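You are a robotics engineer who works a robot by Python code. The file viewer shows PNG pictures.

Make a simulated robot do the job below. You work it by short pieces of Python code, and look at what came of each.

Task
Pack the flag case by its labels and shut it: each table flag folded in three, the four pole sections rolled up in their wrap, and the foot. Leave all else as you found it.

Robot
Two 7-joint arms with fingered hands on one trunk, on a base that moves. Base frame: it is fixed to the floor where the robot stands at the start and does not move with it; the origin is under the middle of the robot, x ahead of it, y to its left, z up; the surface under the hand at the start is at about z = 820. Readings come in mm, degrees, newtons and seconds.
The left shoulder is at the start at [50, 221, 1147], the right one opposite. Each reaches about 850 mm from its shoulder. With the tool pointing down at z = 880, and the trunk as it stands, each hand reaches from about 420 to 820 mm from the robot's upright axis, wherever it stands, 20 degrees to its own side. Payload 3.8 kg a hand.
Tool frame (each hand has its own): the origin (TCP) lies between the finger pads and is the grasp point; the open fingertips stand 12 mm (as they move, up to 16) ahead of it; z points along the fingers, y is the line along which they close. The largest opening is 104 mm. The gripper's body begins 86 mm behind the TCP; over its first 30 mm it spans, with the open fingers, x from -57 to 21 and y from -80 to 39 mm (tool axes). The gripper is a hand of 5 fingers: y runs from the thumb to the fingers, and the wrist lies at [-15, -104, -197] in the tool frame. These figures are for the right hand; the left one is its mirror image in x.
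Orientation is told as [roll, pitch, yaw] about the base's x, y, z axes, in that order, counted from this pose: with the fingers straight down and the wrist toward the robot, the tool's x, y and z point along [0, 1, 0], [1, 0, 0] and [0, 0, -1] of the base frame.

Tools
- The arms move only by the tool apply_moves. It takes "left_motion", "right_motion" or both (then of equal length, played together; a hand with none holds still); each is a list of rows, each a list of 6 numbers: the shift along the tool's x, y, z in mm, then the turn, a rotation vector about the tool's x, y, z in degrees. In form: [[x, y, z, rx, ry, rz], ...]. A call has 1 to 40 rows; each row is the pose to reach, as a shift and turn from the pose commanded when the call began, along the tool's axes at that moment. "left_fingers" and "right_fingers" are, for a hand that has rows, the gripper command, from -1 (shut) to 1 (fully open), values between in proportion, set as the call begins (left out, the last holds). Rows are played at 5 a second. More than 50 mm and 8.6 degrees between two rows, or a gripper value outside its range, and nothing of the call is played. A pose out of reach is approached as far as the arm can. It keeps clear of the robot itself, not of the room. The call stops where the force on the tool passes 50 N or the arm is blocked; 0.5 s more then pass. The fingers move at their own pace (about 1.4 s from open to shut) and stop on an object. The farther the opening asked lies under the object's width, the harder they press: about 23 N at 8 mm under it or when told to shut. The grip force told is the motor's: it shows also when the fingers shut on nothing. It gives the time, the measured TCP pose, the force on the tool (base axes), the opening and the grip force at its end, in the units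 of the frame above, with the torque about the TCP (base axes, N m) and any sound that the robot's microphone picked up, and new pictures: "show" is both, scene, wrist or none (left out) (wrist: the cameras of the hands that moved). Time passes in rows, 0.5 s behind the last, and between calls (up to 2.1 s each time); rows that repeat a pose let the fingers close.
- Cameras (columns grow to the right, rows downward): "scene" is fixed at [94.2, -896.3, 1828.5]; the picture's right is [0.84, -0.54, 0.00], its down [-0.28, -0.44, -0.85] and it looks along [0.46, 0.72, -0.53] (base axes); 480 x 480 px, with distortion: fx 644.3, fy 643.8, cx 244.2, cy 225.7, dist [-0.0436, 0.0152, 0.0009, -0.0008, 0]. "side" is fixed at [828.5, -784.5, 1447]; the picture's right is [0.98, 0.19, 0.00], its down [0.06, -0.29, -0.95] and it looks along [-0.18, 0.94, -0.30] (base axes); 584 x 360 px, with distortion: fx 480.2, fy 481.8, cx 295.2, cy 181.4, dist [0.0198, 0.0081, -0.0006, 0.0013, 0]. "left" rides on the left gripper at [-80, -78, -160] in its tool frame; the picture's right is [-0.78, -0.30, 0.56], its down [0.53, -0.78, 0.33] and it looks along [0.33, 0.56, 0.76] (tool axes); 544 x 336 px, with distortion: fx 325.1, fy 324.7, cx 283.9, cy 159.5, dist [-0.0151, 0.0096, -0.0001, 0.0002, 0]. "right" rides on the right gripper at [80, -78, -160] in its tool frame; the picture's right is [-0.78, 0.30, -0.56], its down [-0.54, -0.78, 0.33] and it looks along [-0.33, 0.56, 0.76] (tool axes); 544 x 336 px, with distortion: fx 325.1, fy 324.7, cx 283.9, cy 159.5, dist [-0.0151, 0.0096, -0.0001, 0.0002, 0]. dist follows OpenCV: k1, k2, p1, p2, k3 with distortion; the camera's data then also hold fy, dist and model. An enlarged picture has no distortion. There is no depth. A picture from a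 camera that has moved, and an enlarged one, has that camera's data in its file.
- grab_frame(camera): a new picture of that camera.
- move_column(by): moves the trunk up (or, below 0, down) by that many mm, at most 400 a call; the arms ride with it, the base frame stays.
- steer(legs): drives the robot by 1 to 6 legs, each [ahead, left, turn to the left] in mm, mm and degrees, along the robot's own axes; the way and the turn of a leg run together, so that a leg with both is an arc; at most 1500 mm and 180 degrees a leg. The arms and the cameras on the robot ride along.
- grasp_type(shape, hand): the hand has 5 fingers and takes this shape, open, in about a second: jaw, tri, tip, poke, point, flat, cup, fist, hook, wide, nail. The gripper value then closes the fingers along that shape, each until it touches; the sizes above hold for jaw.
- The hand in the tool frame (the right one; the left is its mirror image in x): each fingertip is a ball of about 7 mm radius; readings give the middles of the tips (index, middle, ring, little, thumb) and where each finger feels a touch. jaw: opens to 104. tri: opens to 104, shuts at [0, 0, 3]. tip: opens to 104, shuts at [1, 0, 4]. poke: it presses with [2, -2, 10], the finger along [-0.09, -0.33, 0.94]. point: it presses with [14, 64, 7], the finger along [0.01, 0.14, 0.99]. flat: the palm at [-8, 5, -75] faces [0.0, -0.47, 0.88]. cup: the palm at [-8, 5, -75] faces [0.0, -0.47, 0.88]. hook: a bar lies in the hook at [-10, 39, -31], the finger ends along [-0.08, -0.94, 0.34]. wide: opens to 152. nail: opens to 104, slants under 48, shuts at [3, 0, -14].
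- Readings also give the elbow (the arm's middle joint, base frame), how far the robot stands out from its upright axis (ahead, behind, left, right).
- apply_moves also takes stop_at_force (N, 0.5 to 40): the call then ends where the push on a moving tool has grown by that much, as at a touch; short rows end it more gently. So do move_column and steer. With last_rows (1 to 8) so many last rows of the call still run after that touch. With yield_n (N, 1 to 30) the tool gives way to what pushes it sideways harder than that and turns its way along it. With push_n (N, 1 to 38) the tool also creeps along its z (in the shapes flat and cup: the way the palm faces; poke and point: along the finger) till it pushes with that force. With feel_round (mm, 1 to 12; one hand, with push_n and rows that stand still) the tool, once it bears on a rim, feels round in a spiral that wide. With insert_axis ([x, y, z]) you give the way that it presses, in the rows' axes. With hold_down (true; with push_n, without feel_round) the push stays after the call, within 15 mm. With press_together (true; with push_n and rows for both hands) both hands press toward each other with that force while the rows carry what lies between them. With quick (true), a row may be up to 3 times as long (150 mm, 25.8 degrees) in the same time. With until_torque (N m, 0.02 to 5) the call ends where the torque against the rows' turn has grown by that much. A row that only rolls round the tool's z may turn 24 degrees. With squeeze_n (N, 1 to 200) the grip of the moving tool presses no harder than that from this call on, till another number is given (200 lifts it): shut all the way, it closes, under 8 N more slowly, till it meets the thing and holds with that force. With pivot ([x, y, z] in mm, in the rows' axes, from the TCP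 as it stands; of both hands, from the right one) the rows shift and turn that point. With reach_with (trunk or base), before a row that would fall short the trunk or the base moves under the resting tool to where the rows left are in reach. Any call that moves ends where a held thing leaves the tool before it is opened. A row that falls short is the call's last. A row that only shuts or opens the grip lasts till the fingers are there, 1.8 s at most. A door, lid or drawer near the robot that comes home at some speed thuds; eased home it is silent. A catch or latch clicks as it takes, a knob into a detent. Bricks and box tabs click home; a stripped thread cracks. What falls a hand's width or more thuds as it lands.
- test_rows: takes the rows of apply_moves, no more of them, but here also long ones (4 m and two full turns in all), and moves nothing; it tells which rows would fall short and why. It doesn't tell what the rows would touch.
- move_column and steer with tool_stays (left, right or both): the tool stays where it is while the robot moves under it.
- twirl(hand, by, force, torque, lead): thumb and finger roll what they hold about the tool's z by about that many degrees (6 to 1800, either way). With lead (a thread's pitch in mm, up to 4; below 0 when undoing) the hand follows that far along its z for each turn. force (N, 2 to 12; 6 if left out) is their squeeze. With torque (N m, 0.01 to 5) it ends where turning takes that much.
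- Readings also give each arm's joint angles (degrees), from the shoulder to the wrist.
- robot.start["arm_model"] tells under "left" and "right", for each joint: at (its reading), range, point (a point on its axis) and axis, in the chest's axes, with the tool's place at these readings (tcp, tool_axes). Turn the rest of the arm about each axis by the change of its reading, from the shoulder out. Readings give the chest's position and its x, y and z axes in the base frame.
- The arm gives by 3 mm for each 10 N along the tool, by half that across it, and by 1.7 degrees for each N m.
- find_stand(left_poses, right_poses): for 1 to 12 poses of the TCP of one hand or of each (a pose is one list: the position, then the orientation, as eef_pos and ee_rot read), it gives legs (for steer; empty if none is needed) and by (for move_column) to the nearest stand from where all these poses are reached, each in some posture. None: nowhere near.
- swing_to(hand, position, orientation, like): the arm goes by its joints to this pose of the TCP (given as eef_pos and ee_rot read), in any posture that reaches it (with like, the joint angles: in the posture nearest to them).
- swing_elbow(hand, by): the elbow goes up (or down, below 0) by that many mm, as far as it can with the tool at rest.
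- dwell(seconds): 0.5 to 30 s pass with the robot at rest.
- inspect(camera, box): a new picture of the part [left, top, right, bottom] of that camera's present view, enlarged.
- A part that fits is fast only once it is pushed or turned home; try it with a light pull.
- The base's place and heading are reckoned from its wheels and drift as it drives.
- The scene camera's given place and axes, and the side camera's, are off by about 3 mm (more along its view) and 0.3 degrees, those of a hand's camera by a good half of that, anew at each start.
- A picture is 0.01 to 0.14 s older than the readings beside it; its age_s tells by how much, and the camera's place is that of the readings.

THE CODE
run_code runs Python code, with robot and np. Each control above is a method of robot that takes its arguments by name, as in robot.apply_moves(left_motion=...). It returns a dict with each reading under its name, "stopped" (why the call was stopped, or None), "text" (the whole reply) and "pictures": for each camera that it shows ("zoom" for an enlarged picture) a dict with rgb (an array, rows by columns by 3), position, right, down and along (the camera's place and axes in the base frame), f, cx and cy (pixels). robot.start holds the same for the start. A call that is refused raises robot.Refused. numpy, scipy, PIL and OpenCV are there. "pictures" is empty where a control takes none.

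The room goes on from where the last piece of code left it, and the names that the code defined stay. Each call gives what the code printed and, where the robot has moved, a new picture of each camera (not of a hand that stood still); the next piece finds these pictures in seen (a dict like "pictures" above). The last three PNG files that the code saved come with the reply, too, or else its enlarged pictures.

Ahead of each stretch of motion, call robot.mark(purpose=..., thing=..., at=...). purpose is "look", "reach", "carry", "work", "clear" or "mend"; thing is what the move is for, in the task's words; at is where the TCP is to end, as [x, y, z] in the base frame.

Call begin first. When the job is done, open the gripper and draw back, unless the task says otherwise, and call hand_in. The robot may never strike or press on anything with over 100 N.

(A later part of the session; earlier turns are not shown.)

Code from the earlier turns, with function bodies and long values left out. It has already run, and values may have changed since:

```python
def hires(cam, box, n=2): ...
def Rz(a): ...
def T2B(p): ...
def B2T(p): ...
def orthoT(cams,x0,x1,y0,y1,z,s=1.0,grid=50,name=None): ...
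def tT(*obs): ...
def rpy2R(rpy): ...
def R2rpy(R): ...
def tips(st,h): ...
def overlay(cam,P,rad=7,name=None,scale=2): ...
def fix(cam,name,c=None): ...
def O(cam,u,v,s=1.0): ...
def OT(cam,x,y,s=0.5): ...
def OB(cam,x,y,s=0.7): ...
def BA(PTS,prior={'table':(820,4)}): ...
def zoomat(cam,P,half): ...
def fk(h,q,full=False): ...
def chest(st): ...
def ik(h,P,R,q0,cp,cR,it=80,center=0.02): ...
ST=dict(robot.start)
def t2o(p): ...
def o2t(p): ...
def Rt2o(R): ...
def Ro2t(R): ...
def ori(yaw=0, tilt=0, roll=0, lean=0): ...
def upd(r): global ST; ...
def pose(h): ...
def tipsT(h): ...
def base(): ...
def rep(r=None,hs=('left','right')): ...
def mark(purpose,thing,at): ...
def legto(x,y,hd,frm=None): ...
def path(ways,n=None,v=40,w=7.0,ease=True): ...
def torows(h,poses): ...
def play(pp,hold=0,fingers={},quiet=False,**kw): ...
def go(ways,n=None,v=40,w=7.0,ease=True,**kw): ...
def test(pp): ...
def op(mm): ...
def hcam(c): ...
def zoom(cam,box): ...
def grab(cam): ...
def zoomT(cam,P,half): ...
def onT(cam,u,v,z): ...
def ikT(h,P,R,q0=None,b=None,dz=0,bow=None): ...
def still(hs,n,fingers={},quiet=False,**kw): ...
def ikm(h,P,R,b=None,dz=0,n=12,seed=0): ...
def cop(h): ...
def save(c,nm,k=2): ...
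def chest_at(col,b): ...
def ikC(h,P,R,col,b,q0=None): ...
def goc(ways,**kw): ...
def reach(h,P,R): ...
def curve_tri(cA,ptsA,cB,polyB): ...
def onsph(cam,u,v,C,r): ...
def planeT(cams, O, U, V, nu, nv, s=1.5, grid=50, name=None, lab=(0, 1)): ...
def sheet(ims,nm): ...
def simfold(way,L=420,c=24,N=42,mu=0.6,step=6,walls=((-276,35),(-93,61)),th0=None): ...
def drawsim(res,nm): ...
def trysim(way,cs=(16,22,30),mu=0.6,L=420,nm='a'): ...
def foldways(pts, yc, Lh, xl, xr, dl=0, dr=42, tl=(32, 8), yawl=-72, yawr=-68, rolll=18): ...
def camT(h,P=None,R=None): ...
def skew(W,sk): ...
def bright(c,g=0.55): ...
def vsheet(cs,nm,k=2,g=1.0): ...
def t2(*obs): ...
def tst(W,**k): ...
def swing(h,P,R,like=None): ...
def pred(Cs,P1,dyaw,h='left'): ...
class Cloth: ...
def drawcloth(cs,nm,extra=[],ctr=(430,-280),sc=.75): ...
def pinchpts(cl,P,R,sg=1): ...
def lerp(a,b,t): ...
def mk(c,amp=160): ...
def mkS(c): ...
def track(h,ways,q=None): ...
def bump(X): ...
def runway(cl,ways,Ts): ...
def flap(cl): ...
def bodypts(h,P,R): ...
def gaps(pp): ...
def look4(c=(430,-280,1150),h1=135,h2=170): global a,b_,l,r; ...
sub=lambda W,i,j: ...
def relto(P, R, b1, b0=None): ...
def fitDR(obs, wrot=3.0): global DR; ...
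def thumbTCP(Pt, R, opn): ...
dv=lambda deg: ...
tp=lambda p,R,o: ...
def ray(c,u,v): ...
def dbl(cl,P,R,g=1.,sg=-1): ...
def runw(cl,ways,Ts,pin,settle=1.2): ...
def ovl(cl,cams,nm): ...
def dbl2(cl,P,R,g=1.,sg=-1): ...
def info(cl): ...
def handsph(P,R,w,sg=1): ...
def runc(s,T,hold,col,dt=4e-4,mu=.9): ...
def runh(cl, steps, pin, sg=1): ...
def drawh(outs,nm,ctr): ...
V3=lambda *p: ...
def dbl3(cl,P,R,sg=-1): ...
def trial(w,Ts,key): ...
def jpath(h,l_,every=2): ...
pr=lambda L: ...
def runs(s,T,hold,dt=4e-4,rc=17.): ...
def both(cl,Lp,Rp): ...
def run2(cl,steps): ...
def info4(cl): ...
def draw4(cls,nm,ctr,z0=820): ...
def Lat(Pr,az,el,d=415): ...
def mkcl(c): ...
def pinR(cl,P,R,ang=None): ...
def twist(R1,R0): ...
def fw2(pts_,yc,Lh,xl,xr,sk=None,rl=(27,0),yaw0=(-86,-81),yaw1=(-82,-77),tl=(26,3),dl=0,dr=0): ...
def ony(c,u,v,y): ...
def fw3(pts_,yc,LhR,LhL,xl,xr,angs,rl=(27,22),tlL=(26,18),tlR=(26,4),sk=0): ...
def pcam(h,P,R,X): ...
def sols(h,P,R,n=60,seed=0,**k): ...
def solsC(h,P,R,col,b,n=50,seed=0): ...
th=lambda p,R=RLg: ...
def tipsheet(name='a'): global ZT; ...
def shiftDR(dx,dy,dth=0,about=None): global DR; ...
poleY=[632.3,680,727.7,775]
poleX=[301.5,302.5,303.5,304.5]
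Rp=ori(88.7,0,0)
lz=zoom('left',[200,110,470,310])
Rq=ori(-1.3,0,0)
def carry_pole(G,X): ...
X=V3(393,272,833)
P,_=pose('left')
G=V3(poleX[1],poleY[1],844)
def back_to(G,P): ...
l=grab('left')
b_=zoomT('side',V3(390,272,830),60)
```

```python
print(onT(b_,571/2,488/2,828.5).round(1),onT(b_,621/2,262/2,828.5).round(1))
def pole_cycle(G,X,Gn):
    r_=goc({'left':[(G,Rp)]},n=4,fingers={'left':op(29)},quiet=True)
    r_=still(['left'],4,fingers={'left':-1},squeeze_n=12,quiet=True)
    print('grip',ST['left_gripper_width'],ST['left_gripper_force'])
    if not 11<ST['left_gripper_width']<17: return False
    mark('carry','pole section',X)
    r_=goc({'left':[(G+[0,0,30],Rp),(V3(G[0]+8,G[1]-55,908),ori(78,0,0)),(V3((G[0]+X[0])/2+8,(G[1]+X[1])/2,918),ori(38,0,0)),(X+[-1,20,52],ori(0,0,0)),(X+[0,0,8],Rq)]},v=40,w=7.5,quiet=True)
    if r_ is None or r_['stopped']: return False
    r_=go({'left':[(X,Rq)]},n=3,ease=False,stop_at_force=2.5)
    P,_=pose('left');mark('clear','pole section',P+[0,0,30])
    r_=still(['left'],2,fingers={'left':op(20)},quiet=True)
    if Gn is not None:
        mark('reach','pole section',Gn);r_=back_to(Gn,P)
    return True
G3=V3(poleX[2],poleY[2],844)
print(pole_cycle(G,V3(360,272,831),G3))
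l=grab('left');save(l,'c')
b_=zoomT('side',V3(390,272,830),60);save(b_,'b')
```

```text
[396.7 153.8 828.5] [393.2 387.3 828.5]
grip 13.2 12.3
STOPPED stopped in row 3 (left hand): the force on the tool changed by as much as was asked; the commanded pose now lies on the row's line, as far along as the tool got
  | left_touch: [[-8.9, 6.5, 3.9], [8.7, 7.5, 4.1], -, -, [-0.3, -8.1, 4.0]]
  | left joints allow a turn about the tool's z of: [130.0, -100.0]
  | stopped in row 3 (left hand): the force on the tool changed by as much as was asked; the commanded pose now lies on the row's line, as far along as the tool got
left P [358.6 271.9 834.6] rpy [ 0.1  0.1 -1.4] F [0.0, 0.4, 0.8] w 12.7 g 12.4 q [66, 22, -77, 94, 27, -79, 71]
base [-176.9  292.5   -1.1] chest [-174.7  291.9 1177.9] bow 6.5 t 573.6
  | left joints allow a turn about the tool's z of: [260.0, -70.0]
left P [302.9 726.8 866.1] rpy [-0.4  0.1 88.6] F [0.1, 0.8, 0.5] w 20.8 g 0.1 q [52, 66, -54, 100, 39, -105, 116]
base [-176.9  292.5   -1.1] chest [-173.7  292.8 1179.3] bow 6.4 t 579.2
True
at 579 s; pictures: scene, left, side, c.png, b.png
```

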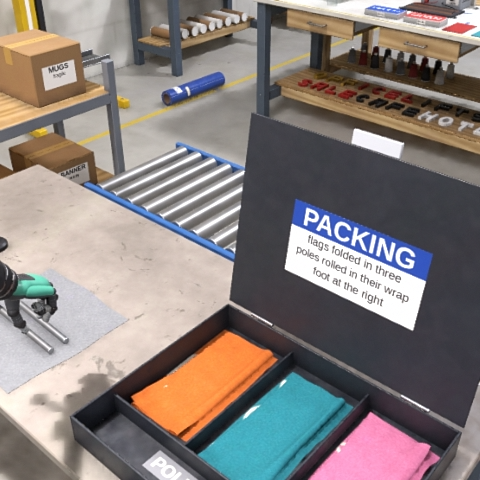

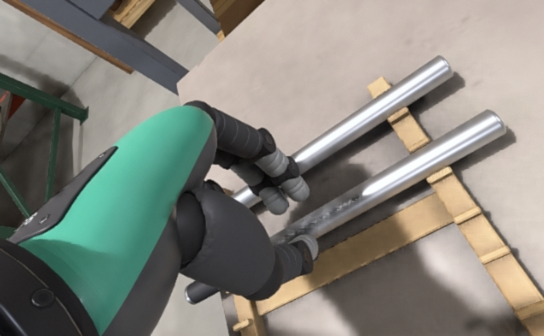

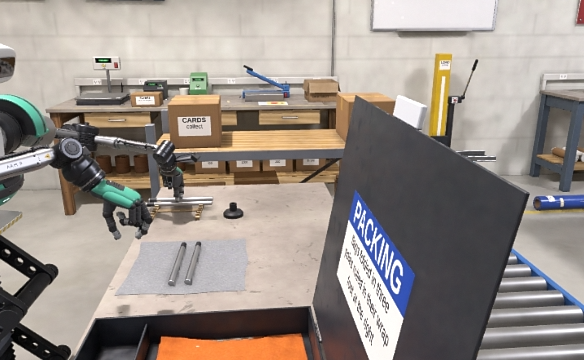

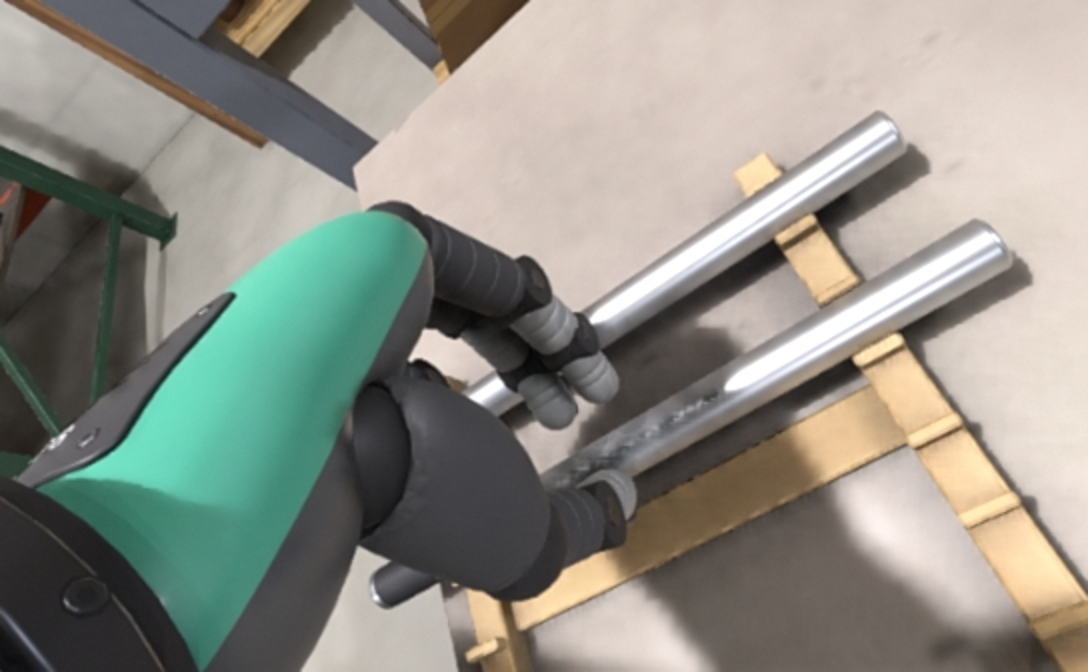

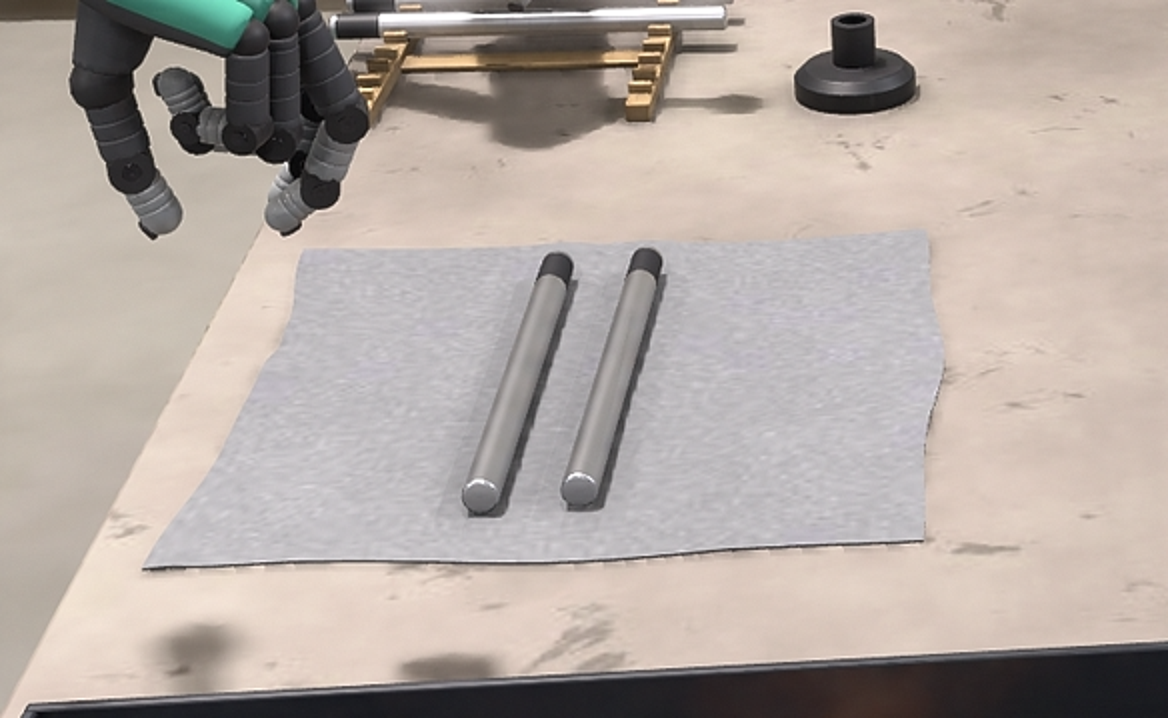

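```python
for e in [((580,488),(646,261)),((480,496),(557,266))]: print([onT(b_,u/2,v/2,828.5).round(1).tolist() for u,v in e])
def pole_cycle2(G,X0,X,Gn):
    r_=goc({'left':[(G,Rp)]},n=4,fingers={'left':op(28)},quiet=True)
    r_=still(['left'],4,fingers={'left':-1},squeeze_n=12,quiet=True)
    print('grip',ST['left_gripper_width'],ST['left_gripper_force'])
    if not 11<ST['left_gripper_width']<17: return False
    mark('carry','pole section',X)
    r_=goc({'left':[(G+[0,0,30],Rp),(V3(G[0]+4,G[1]-55,908),ori(78,0,0)),(V3((G[0]+X0[0])/2+8,(G[1]+X0[1])/2,918),ori(38,0,0)),(X0+[-1,20,52],ori(0,0,0)),(X0+[0,0,7],Rq)]},v=40,w=7.5,quiet=True)
    if r_ is None or r_['stopped']: return False
    r_=go({'left':[(X+[-3,0,4],Rq),(X,Rq)]},v=5,ease=False,stop_at_force=3)
    P,_=pose('left');mark('clear','pole section',P+[0,0,30])
    r_=still(['left'],2,fingers={'left':op(20)},quiet=True)
    if Gn is not None:
        mark('reach','pole section',Gn);r_=back_to(Gn,P)
    return True
G4=V3(poleX[3],poleY[3],844)
print(pole_cycle2(G3+[0,0,.8],V3(313,272,833),V3(345,272,833),G4))
l=grab('left');save(l,'c')
b_=zoomT('side',V3(390,272,830),60);save(b_,'b')
```

```text
[[400.6, 153.4, 828.5], [405.8, 387.3, 828.5]]
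[[358.6, 150.4, 828.5], [361.4, 385.4, 828.5]]
grip 11.0 11.8
False
at 582 s; pictures: scene, left, side, c.png, b.png
```

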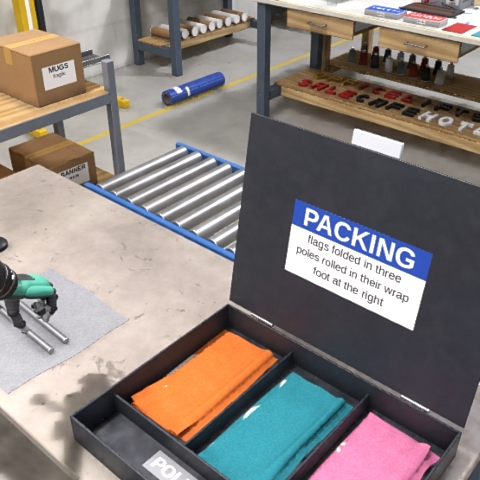

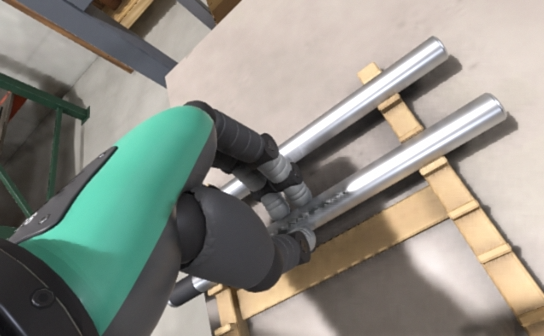

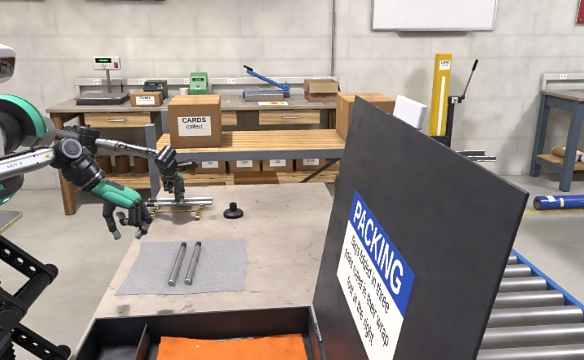

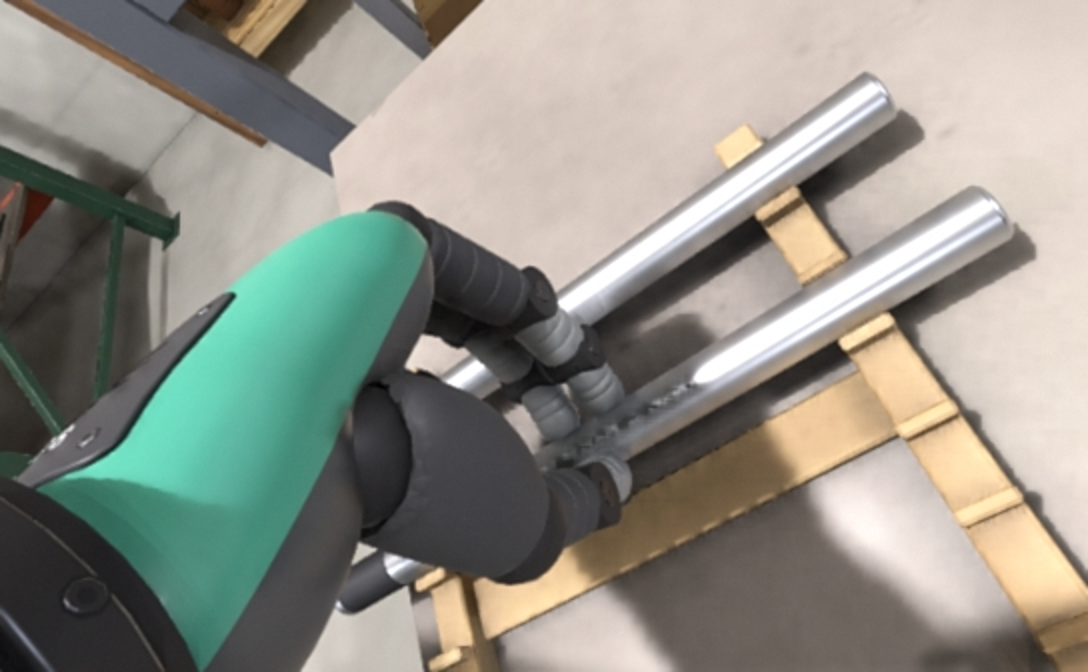

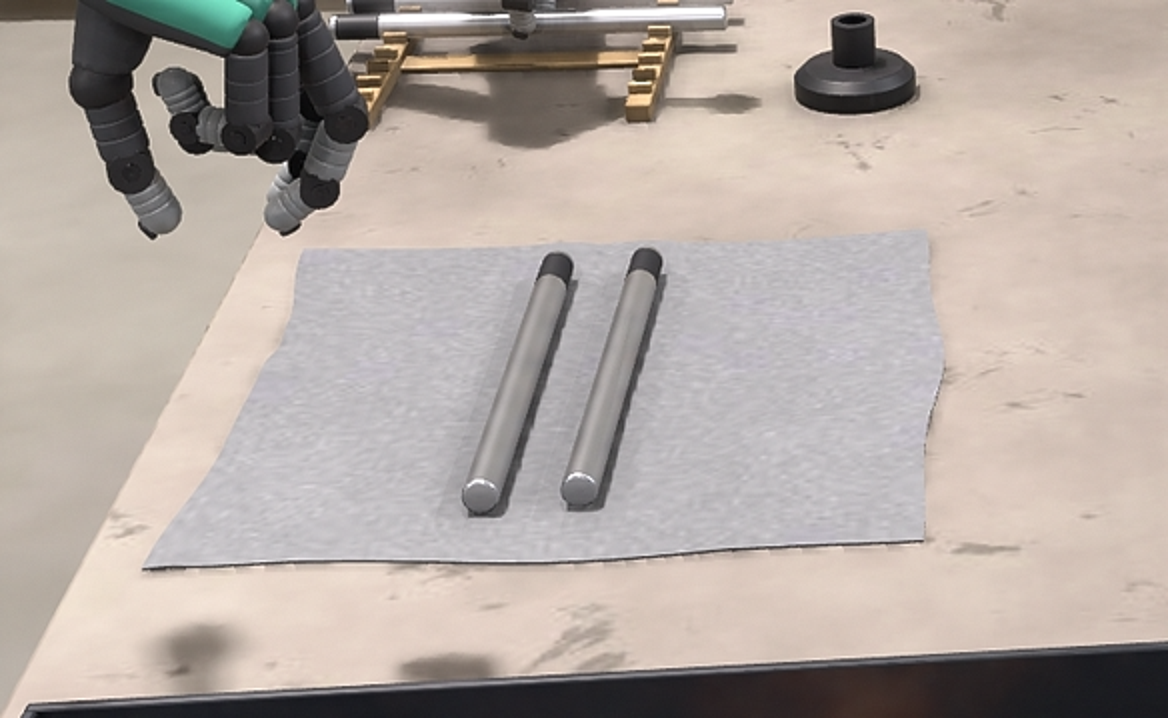

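```python
r_=upd(robot.dwell(seconds=.5));rep(r_,['left']);print(tipsT('left').round(1))
b_=zoomT('side',V3(303,727,845),14);overlay(b_,T2B(tipsT('left')),name='b.png')
lz=zoom('left',[240,160,360,270]);save(lz,'c')
```

```text
| left_mean force: [-0.31, 0.76, 1.77]
  | left_touch: [[-8.8, 7.4, 4.8], [8.1, 7.3, 4.6], -, -, [0.3, -7.5, 3.2]]
  | right_mean force: [0.13, -0.28, -0.53]
left P [303.5 728.6 846.8] rpy [ 0.4  0.  88.7] F [-0.5, 0.3, 0.8] w 11.0 g 11.4 q [50, 64, -55, 98, 38, -103, 116]
base [-176.9  292.5   -1.1] chest [-173.9  292.8 1179.3] bow 6.4 t 582.9
[[312.9 740.7 842.2]
 [295.9 741.4 842.8]
 [279.5 722.6 910.8]
 [267.2 721.6 915.8]
 [303.6 715.6 843.6]]
at 583 s; pictures: scene, side, b.png, c.png
```

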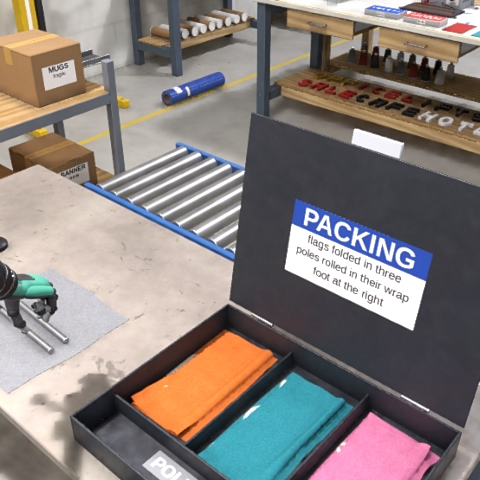

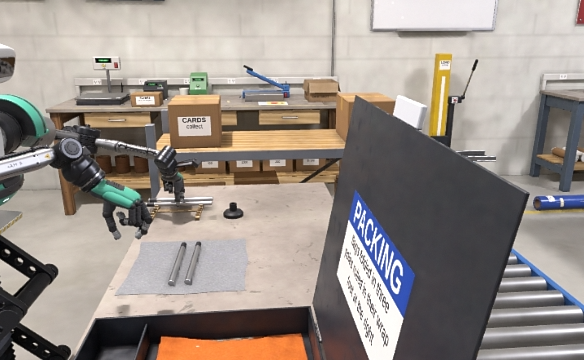

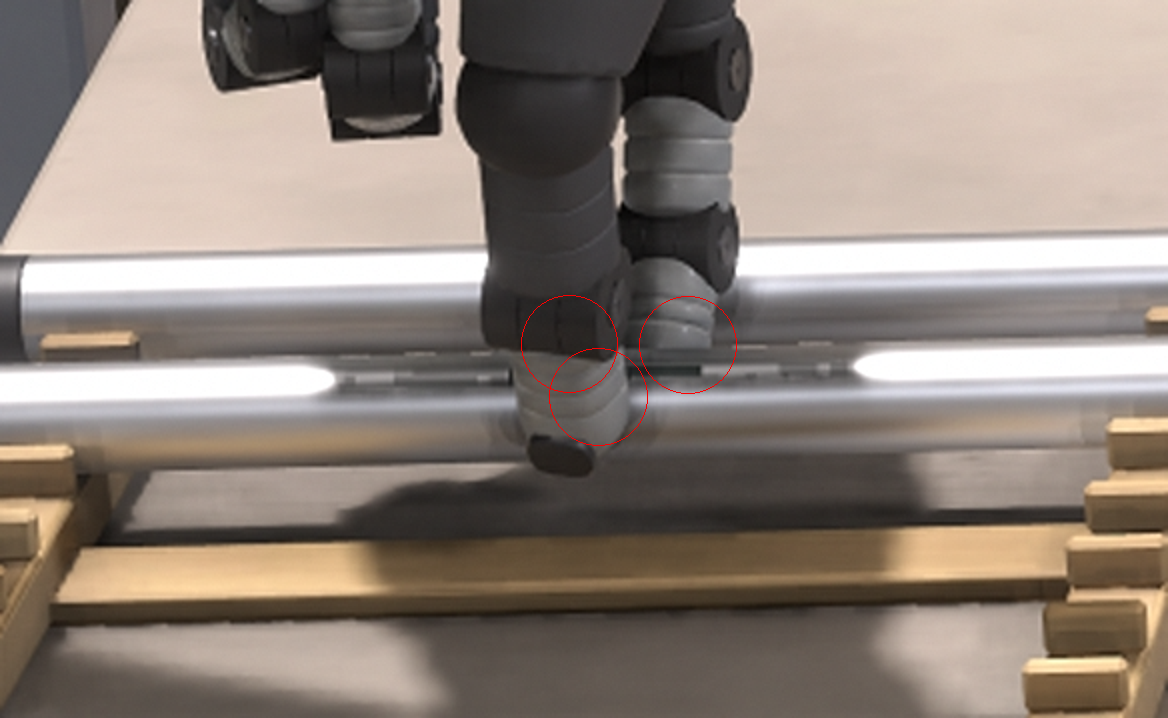

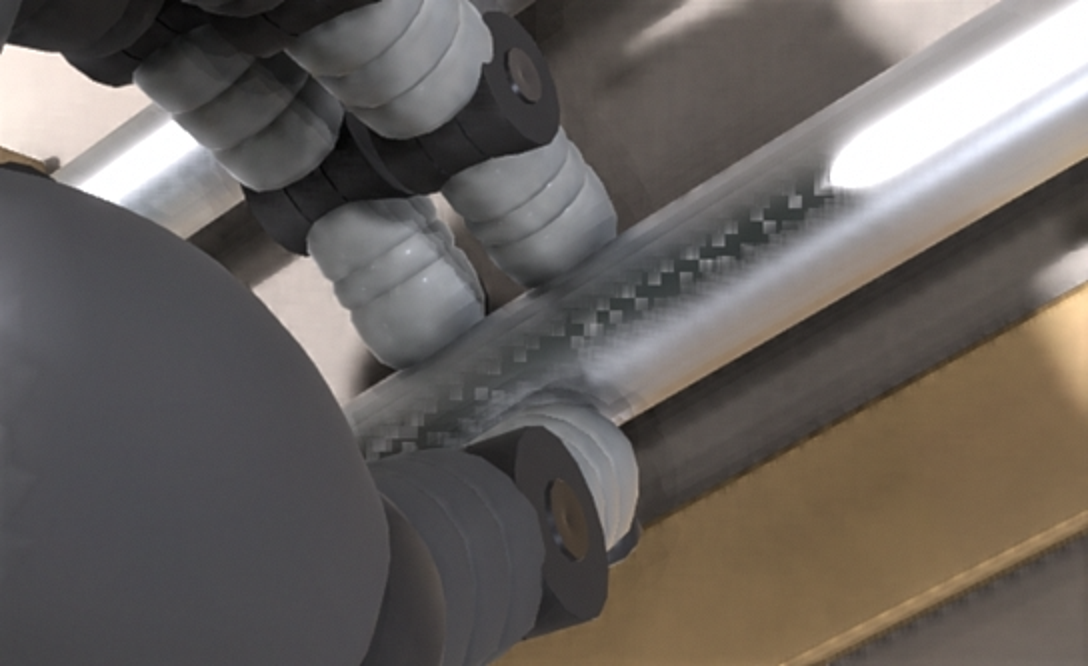

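```python
mark('mend','pole section',V3(303.5,728,843))
G=V3(303.5,728.2,842.6)
r_=go({'left':[(G,Rp)]},n=3,ease=False,hold=1,fingers={'left':op(21)},quiet=True)
r_=still(['left'],3,fingers={'left':-1},squeeze_n=12)
def carry_set(G,X0,X,Gn):
    mark('carry','pole section',X)
    r_=goc({'left':[(G+[0,0,30],Rp),(V3(G[0]+4,G[1]-55,908),ori(78,0,0)),(V3((G[0]+X0[0])/2+8,(G[1]+X0[1])/2,918),ori(38,0,0)),(X0+[-1,20,52],ori(0,0,0)),(X0+[0,0,7],Rq)]},v=40,w=7.5,quiet=True)
    if r_ is None or r_['stopped']: return False
    r_=go({'left':[(X+[-3,0,4],Rq),(X,Rq)]},v=5,ease=False,stop_at_force=3)
    P,_=pose('left');mark('clear','pole section',P+[0,0,30])
    r_=still(['left'],2,fingers={'left':op(20)},quiet=True)
    if Gn is not None:
        mark('reach','pole section',Gn);r_=back_to(Gn,P)
    return True
G4=V3(poleX[3],poleY[3],842.8)
if ST['left_gripper_width']>12: print(carry_set(G,V3(313,272,832),V3(345,272,832),G4))
l=grab('left');save(l,'c')
b_=zoomT('side',V3(390,272,830),60);save(b_,'b')
```

```text
| left_mean force: [-0.24, -0.07, 0.32]
  | left_touch: [[-8.4, 8.0, 2.6], [7.7, 8.5, 2.8], -, -, [0.1, -8.5, 2.0]]
  | right_mean force: [0.02, -0.01, 0.06]
  | left joints allow a turn about the tool's z of: [90.0, -70.0]
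left P [303.5 727.7 840.8] rpy [-0.5 -0.1 88.5] F [0.7, 0.5, -0.3] w 11.3 g 12.2 q [50, 65, -55, 99, 38, -102, 117]
base [-176.9  292.5   -1.1] chest [-173.8  292.9 1179.2] bow 6.4 t 585.4
at 585 s; pictures: scene, left, side, c.png, b.png
```

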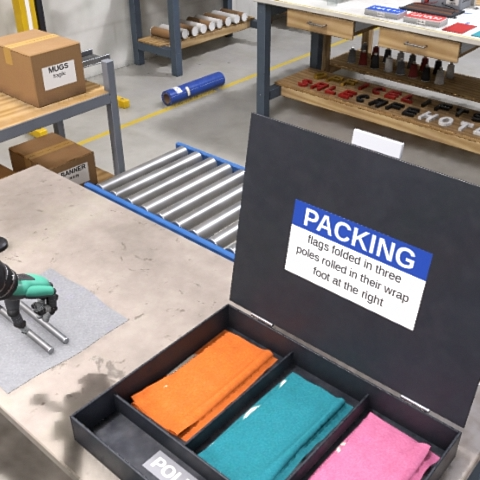

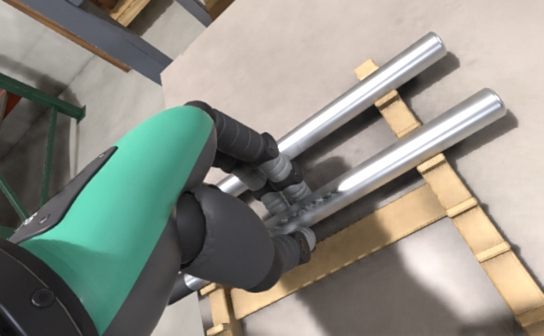

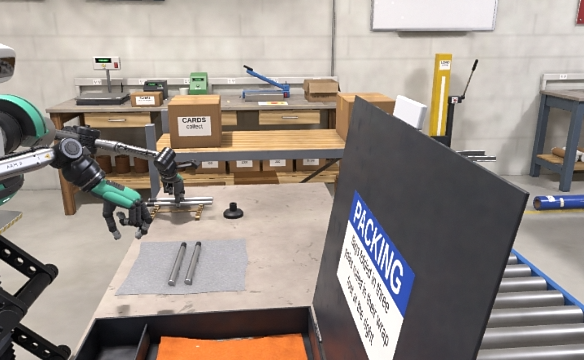

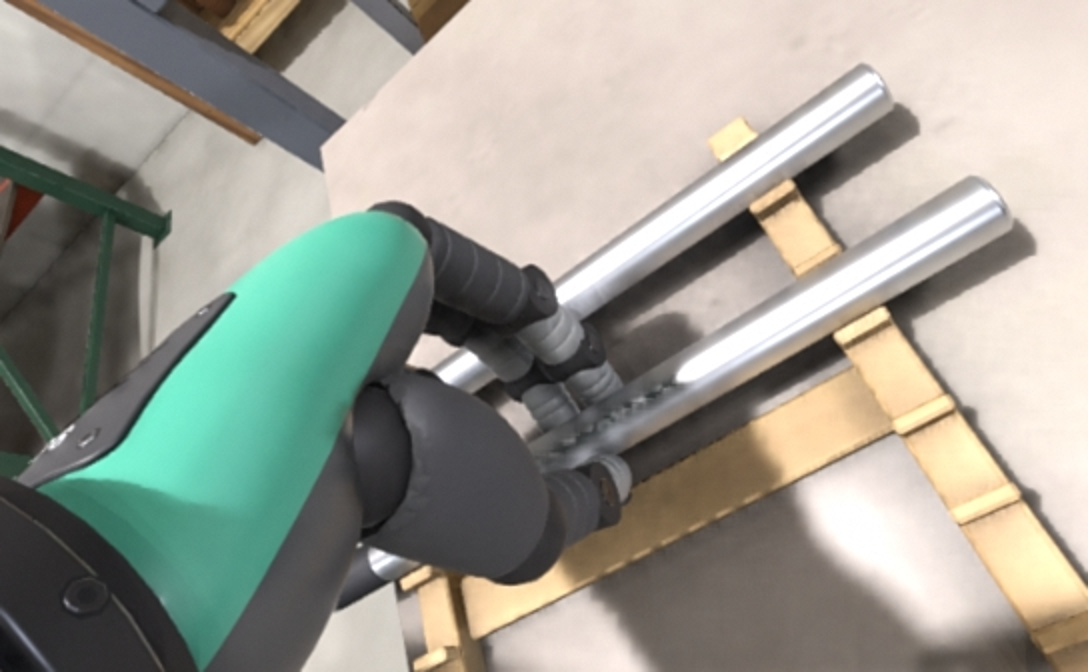

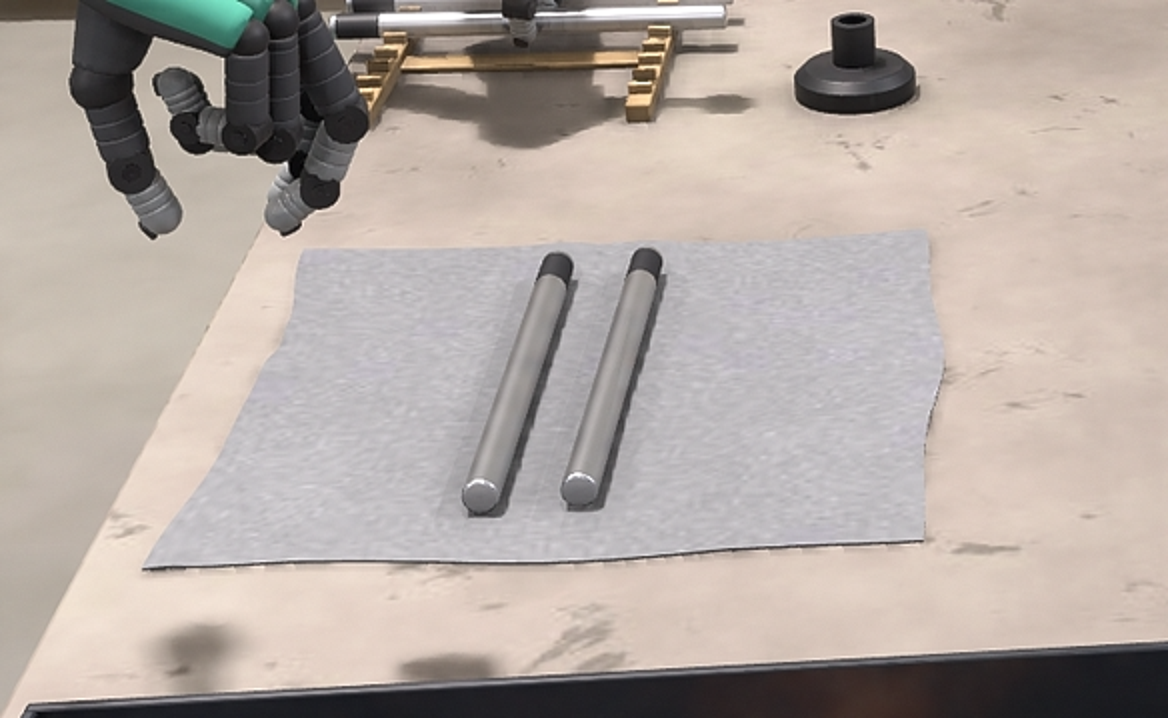

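```python
print(carry_set(G,V3(313,272,833),V3(345,272,833),G4))
l=grab('left');save(l,'c')
b_=zoomT('side',V3(390,272,830),60);save(b_,'b')
```

```text
STOPPED stopped in row 6 (left hand): the force on the tool changed by as much as was asked; the commanded pose now lies on the row's line, as far along as the tool got
  | left_touch: [[-8.6, 7.2, 2.3], [8.9, 6.9, 1.5], -, -, [0.0, -7.8, 2.3]]
  | left joints allow a turn about the tool's z of: [150.0, -120.0]
  | stopped in row 6 (left hand): the force on the tool changed by as much as was asked; the commanded pose now lies on the row's line, as far along as the tool got
left P [337.7 272.5 839.1] rpy [-0.1 -0.1 -1.2] F [0.1, 0.2, -1.8] w 11.3 g 11.9 q [64, 23, -77, 100, 25, -82, 73]
base [-176.9  292.5   -1.1] chest [-173.4  292.2 1178.2] bow 6.5 t 591.1
  | left joints allow a turn about the tool's z of: [90.0, -80.0]
left P [301.9 774.9 863.2] rpy [-0.1  0.2 88.9] F [-0.7, 0.1, -0.4] w 19.3 g 0.1 q [50, 69, -52, 96, 40, -99, 111]
base [-176.9  292.5   -1.1] chest [-173.8  292.4 1179.3] bow 6.4 t 596.4
True
at 596 s; pictures: scene, left, side, c.png, b.png
```

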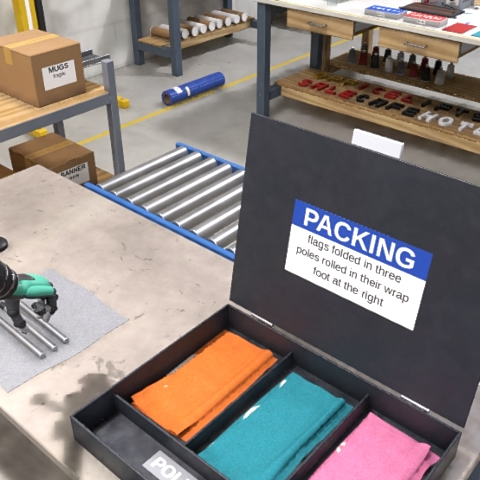

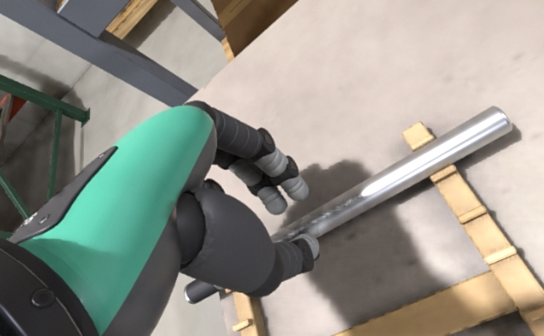

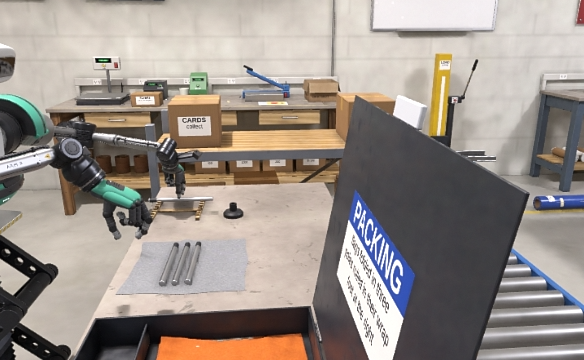

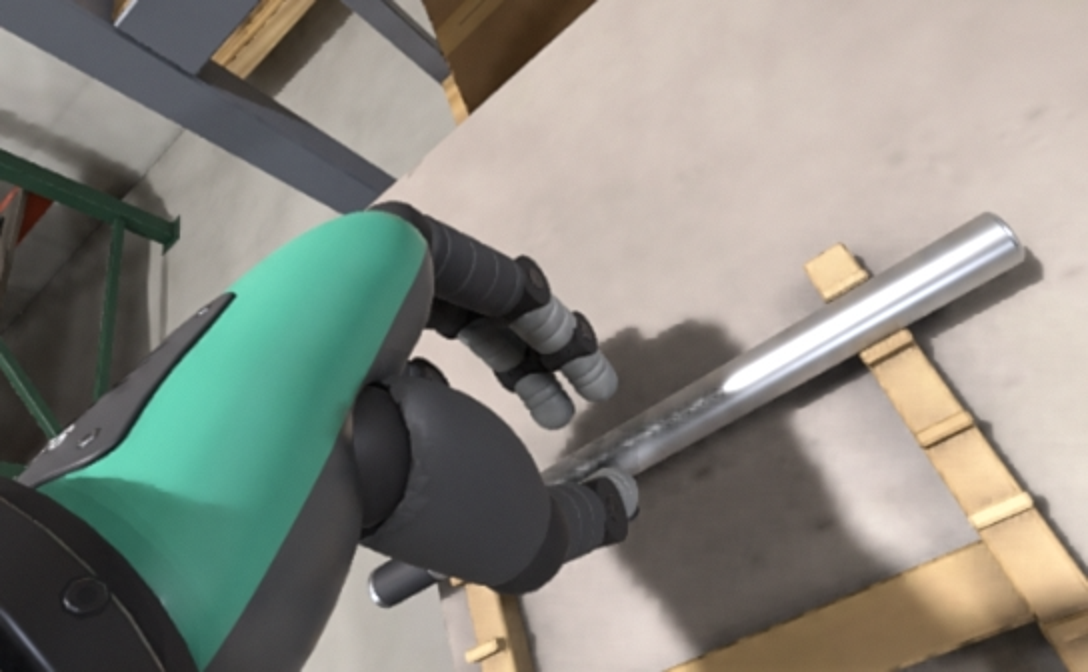

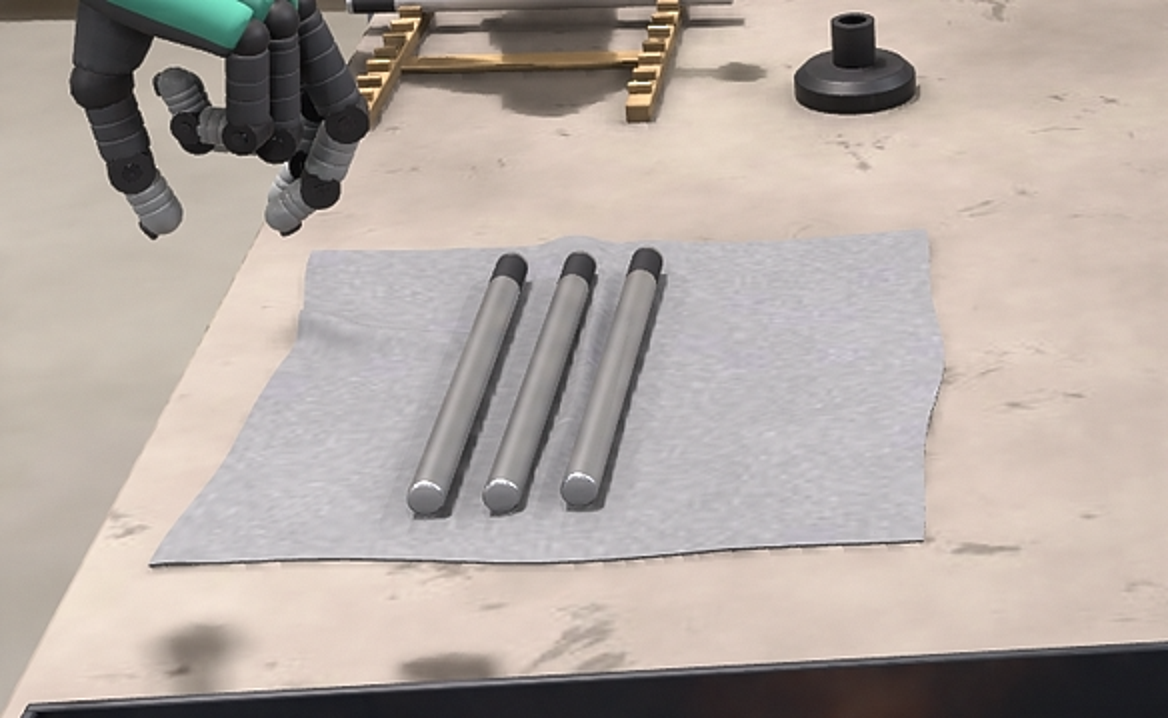

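```python
b_=zoomT('side',V3(372,190,828),24);save(bright(b_,.8),'b')
a=zoomT('scene',V3(372,200,828),30);save(bright(a,.8),'a')
sw=zoomT('side',V3(390,272,830),60)
for e in [((580,488),(646,261)),((501,495),(579,265)),((426,496),(511,267))]: print([onT(sw,u/2,v/2,828.5).round(1).tolist() for u,v in e])
print([onT(sw,u/2,v/2,821).round().tolist() for u,v in [(150,565),(200,500),(245,420),(297,350),(310,252),(923,540),(926,430),(944,360),(927,231)]])
```

```text
[[400.6, 153.4, 828.5], [405.8, 387.3, 828.5]]
[[367.5, 150.4, 828.5], [372.4, 385.6, 828.5]]
[[335.5, 152.5, 828.5], [338.4, 386.3, 828.5]]
[[228.0, 118.0, 821.0], [236.0, 172.0, 821.0], [238.0, 245.0, 821.0], [246.0, 316.0, 821.0], [229.0, 431.0, 821.0], [548.0, 109.0, 821.0], [549.0, 207.0, 821.0], [557.0, 277.0, 821.0], [548.0, 428.0, 821.0]]
at 596 s; pictures: b.png, a.png
```

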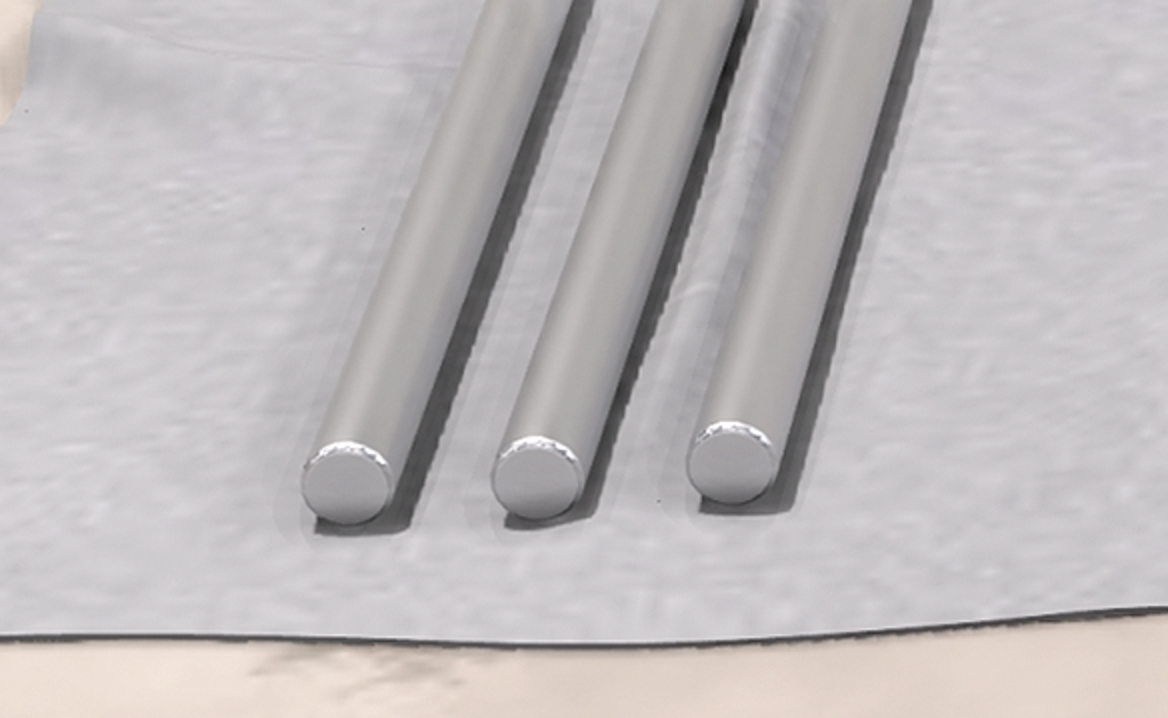

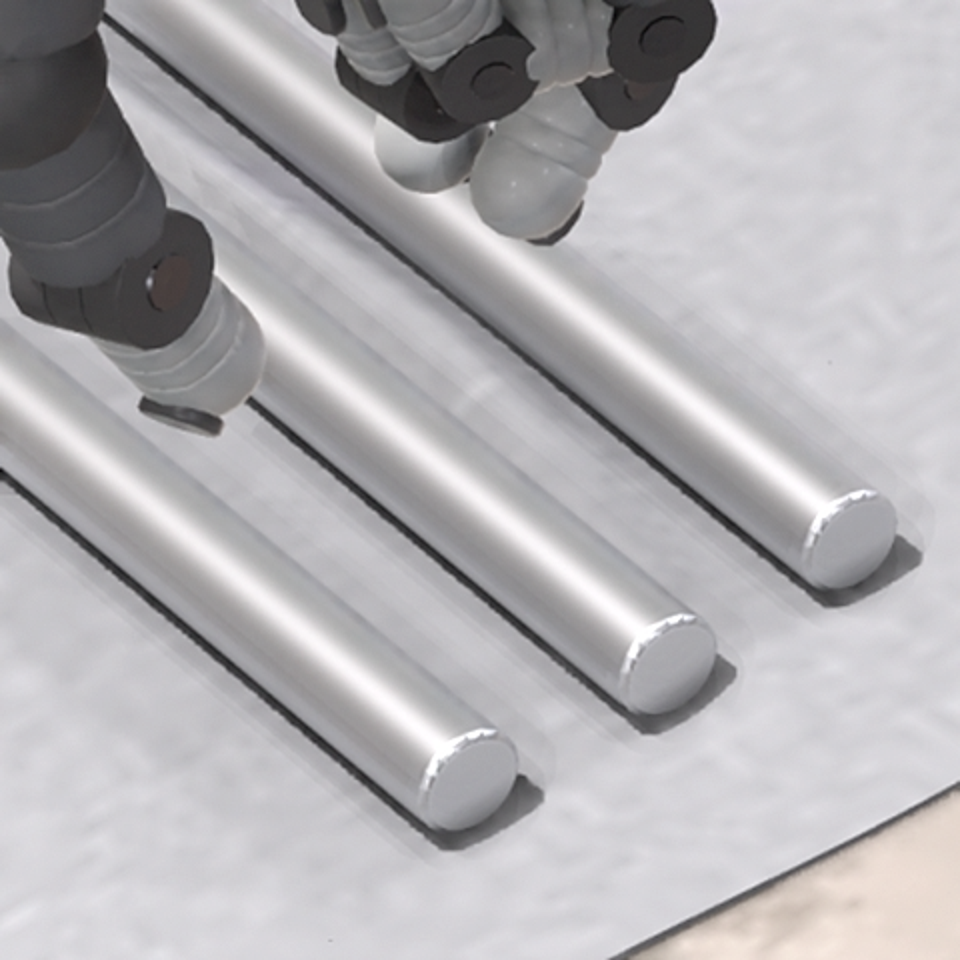

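```python
G=V3(304.3,775,843);X=V3(353.5,272,848)
r_=goc({'left':[(G,Rp)]},n=4,fingers={'left':op(28)},quiet=True)
r_=still(['left'],4,fingers={'left':-1},squeeze_n=12)
if 10<ST['left_gripper_width']<17:
    mark('carry','pole section',X)
    Rq=ori(-1,0,0)
    r_=goc({'left':[(G+[0,0,30],Rp),(V3(G[0]+6,G[1]-60,910),ori(78,0,0)),(V3(335,520,922),ori(38,0,0)),(X+[-1,20,45],ori(0,0,0)),(X+[0,0,7],Rq)]},v=40,w=7.5,hold=1)
    l=zoom('left',[200,60,544,320]);save(l,'c')
    b_=zoomT('side',V3(360,230,835),34);overlay(b_,T2B(tipsT('left')),name='b.png')
```

```text
| left_mean force: [-0.16, 0.02, 0.21]
  | left_touch: [[-8.6, 9.0, 3.9], [7.9, 9.3, 4.9], -, -, [-1.2, -6.6, 2.6]]
  | right_mean force: [-0.08, -0.23, -0.16]
  | left joints allow a turn about the tool's z of: [90.0, -90.0]
left P [304.8 776.  842.2] rpy [-0.2  0.1 88.9] F [-0.2, -0.1, -0.5] w 9.6 g 12.2 q [48, 68, -53, 94, 39, -97, 112]
base [-176.9  292.5   -1.1] chest [-174.   292.2 1179.4] bow 6.4 t 599.3
at 599 s; pictures: scene, left, side
```

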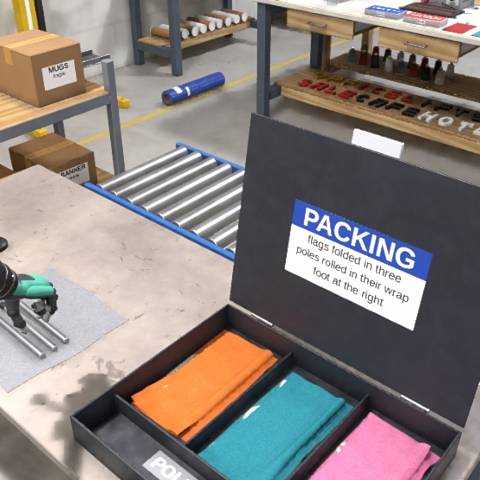

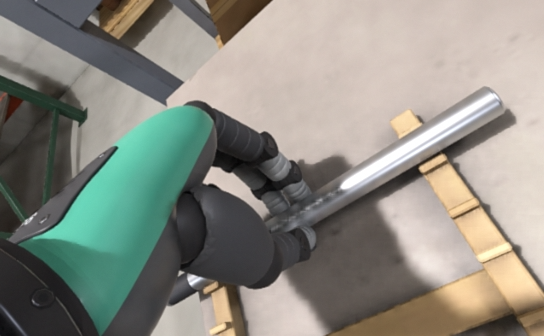

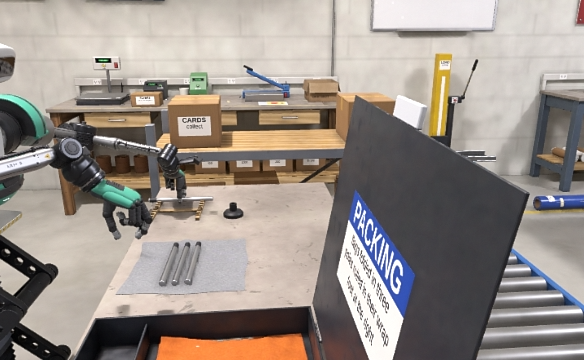

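```python
mark('carry','pole section',X)
Rq=ori(-1,0,0)
r_=goc({'left':[(G+[0,0,30],Rp),(V3(G[0]+6,G[1]-60,910),ori(78,0,0)),(V3(335,520,922),ori(38,0,0)),(X+[-2,20,45],ori(0,0,0)),(X+[-1,0,7],Rq)]},v=40,w=7.5,hold=1)
l=zoom('left',[200,60,544,320]);save(l,'c')
b_=zoomT('side',V3(360,230,835),34);overlay(b_,T2B(tipsT('left')),name='b.png')
```

```text
| left_touch: [[-8.5, 9.6, 3.4], [7.9, 7.7, 4.5], -, -, [-1.4, -6.5, 2.8]]
  | left joints allow a turn about the tool's z of: [140.0, -110.0]
left P [349.2 271.3 852.9] rpy [ 0.4  0.5 -1.5] F [0.2, -0.2, -0.4] w 10.0 g 11.9 q [64, 22, -74, 97, 26, -83, 69]
base [-176.9  292.5   -1.1] chest [-173.8  292.4 1179. ] bow 6.4 t 603.2
at 603 s; pictures: scene, left, side, c.png, b.png
```

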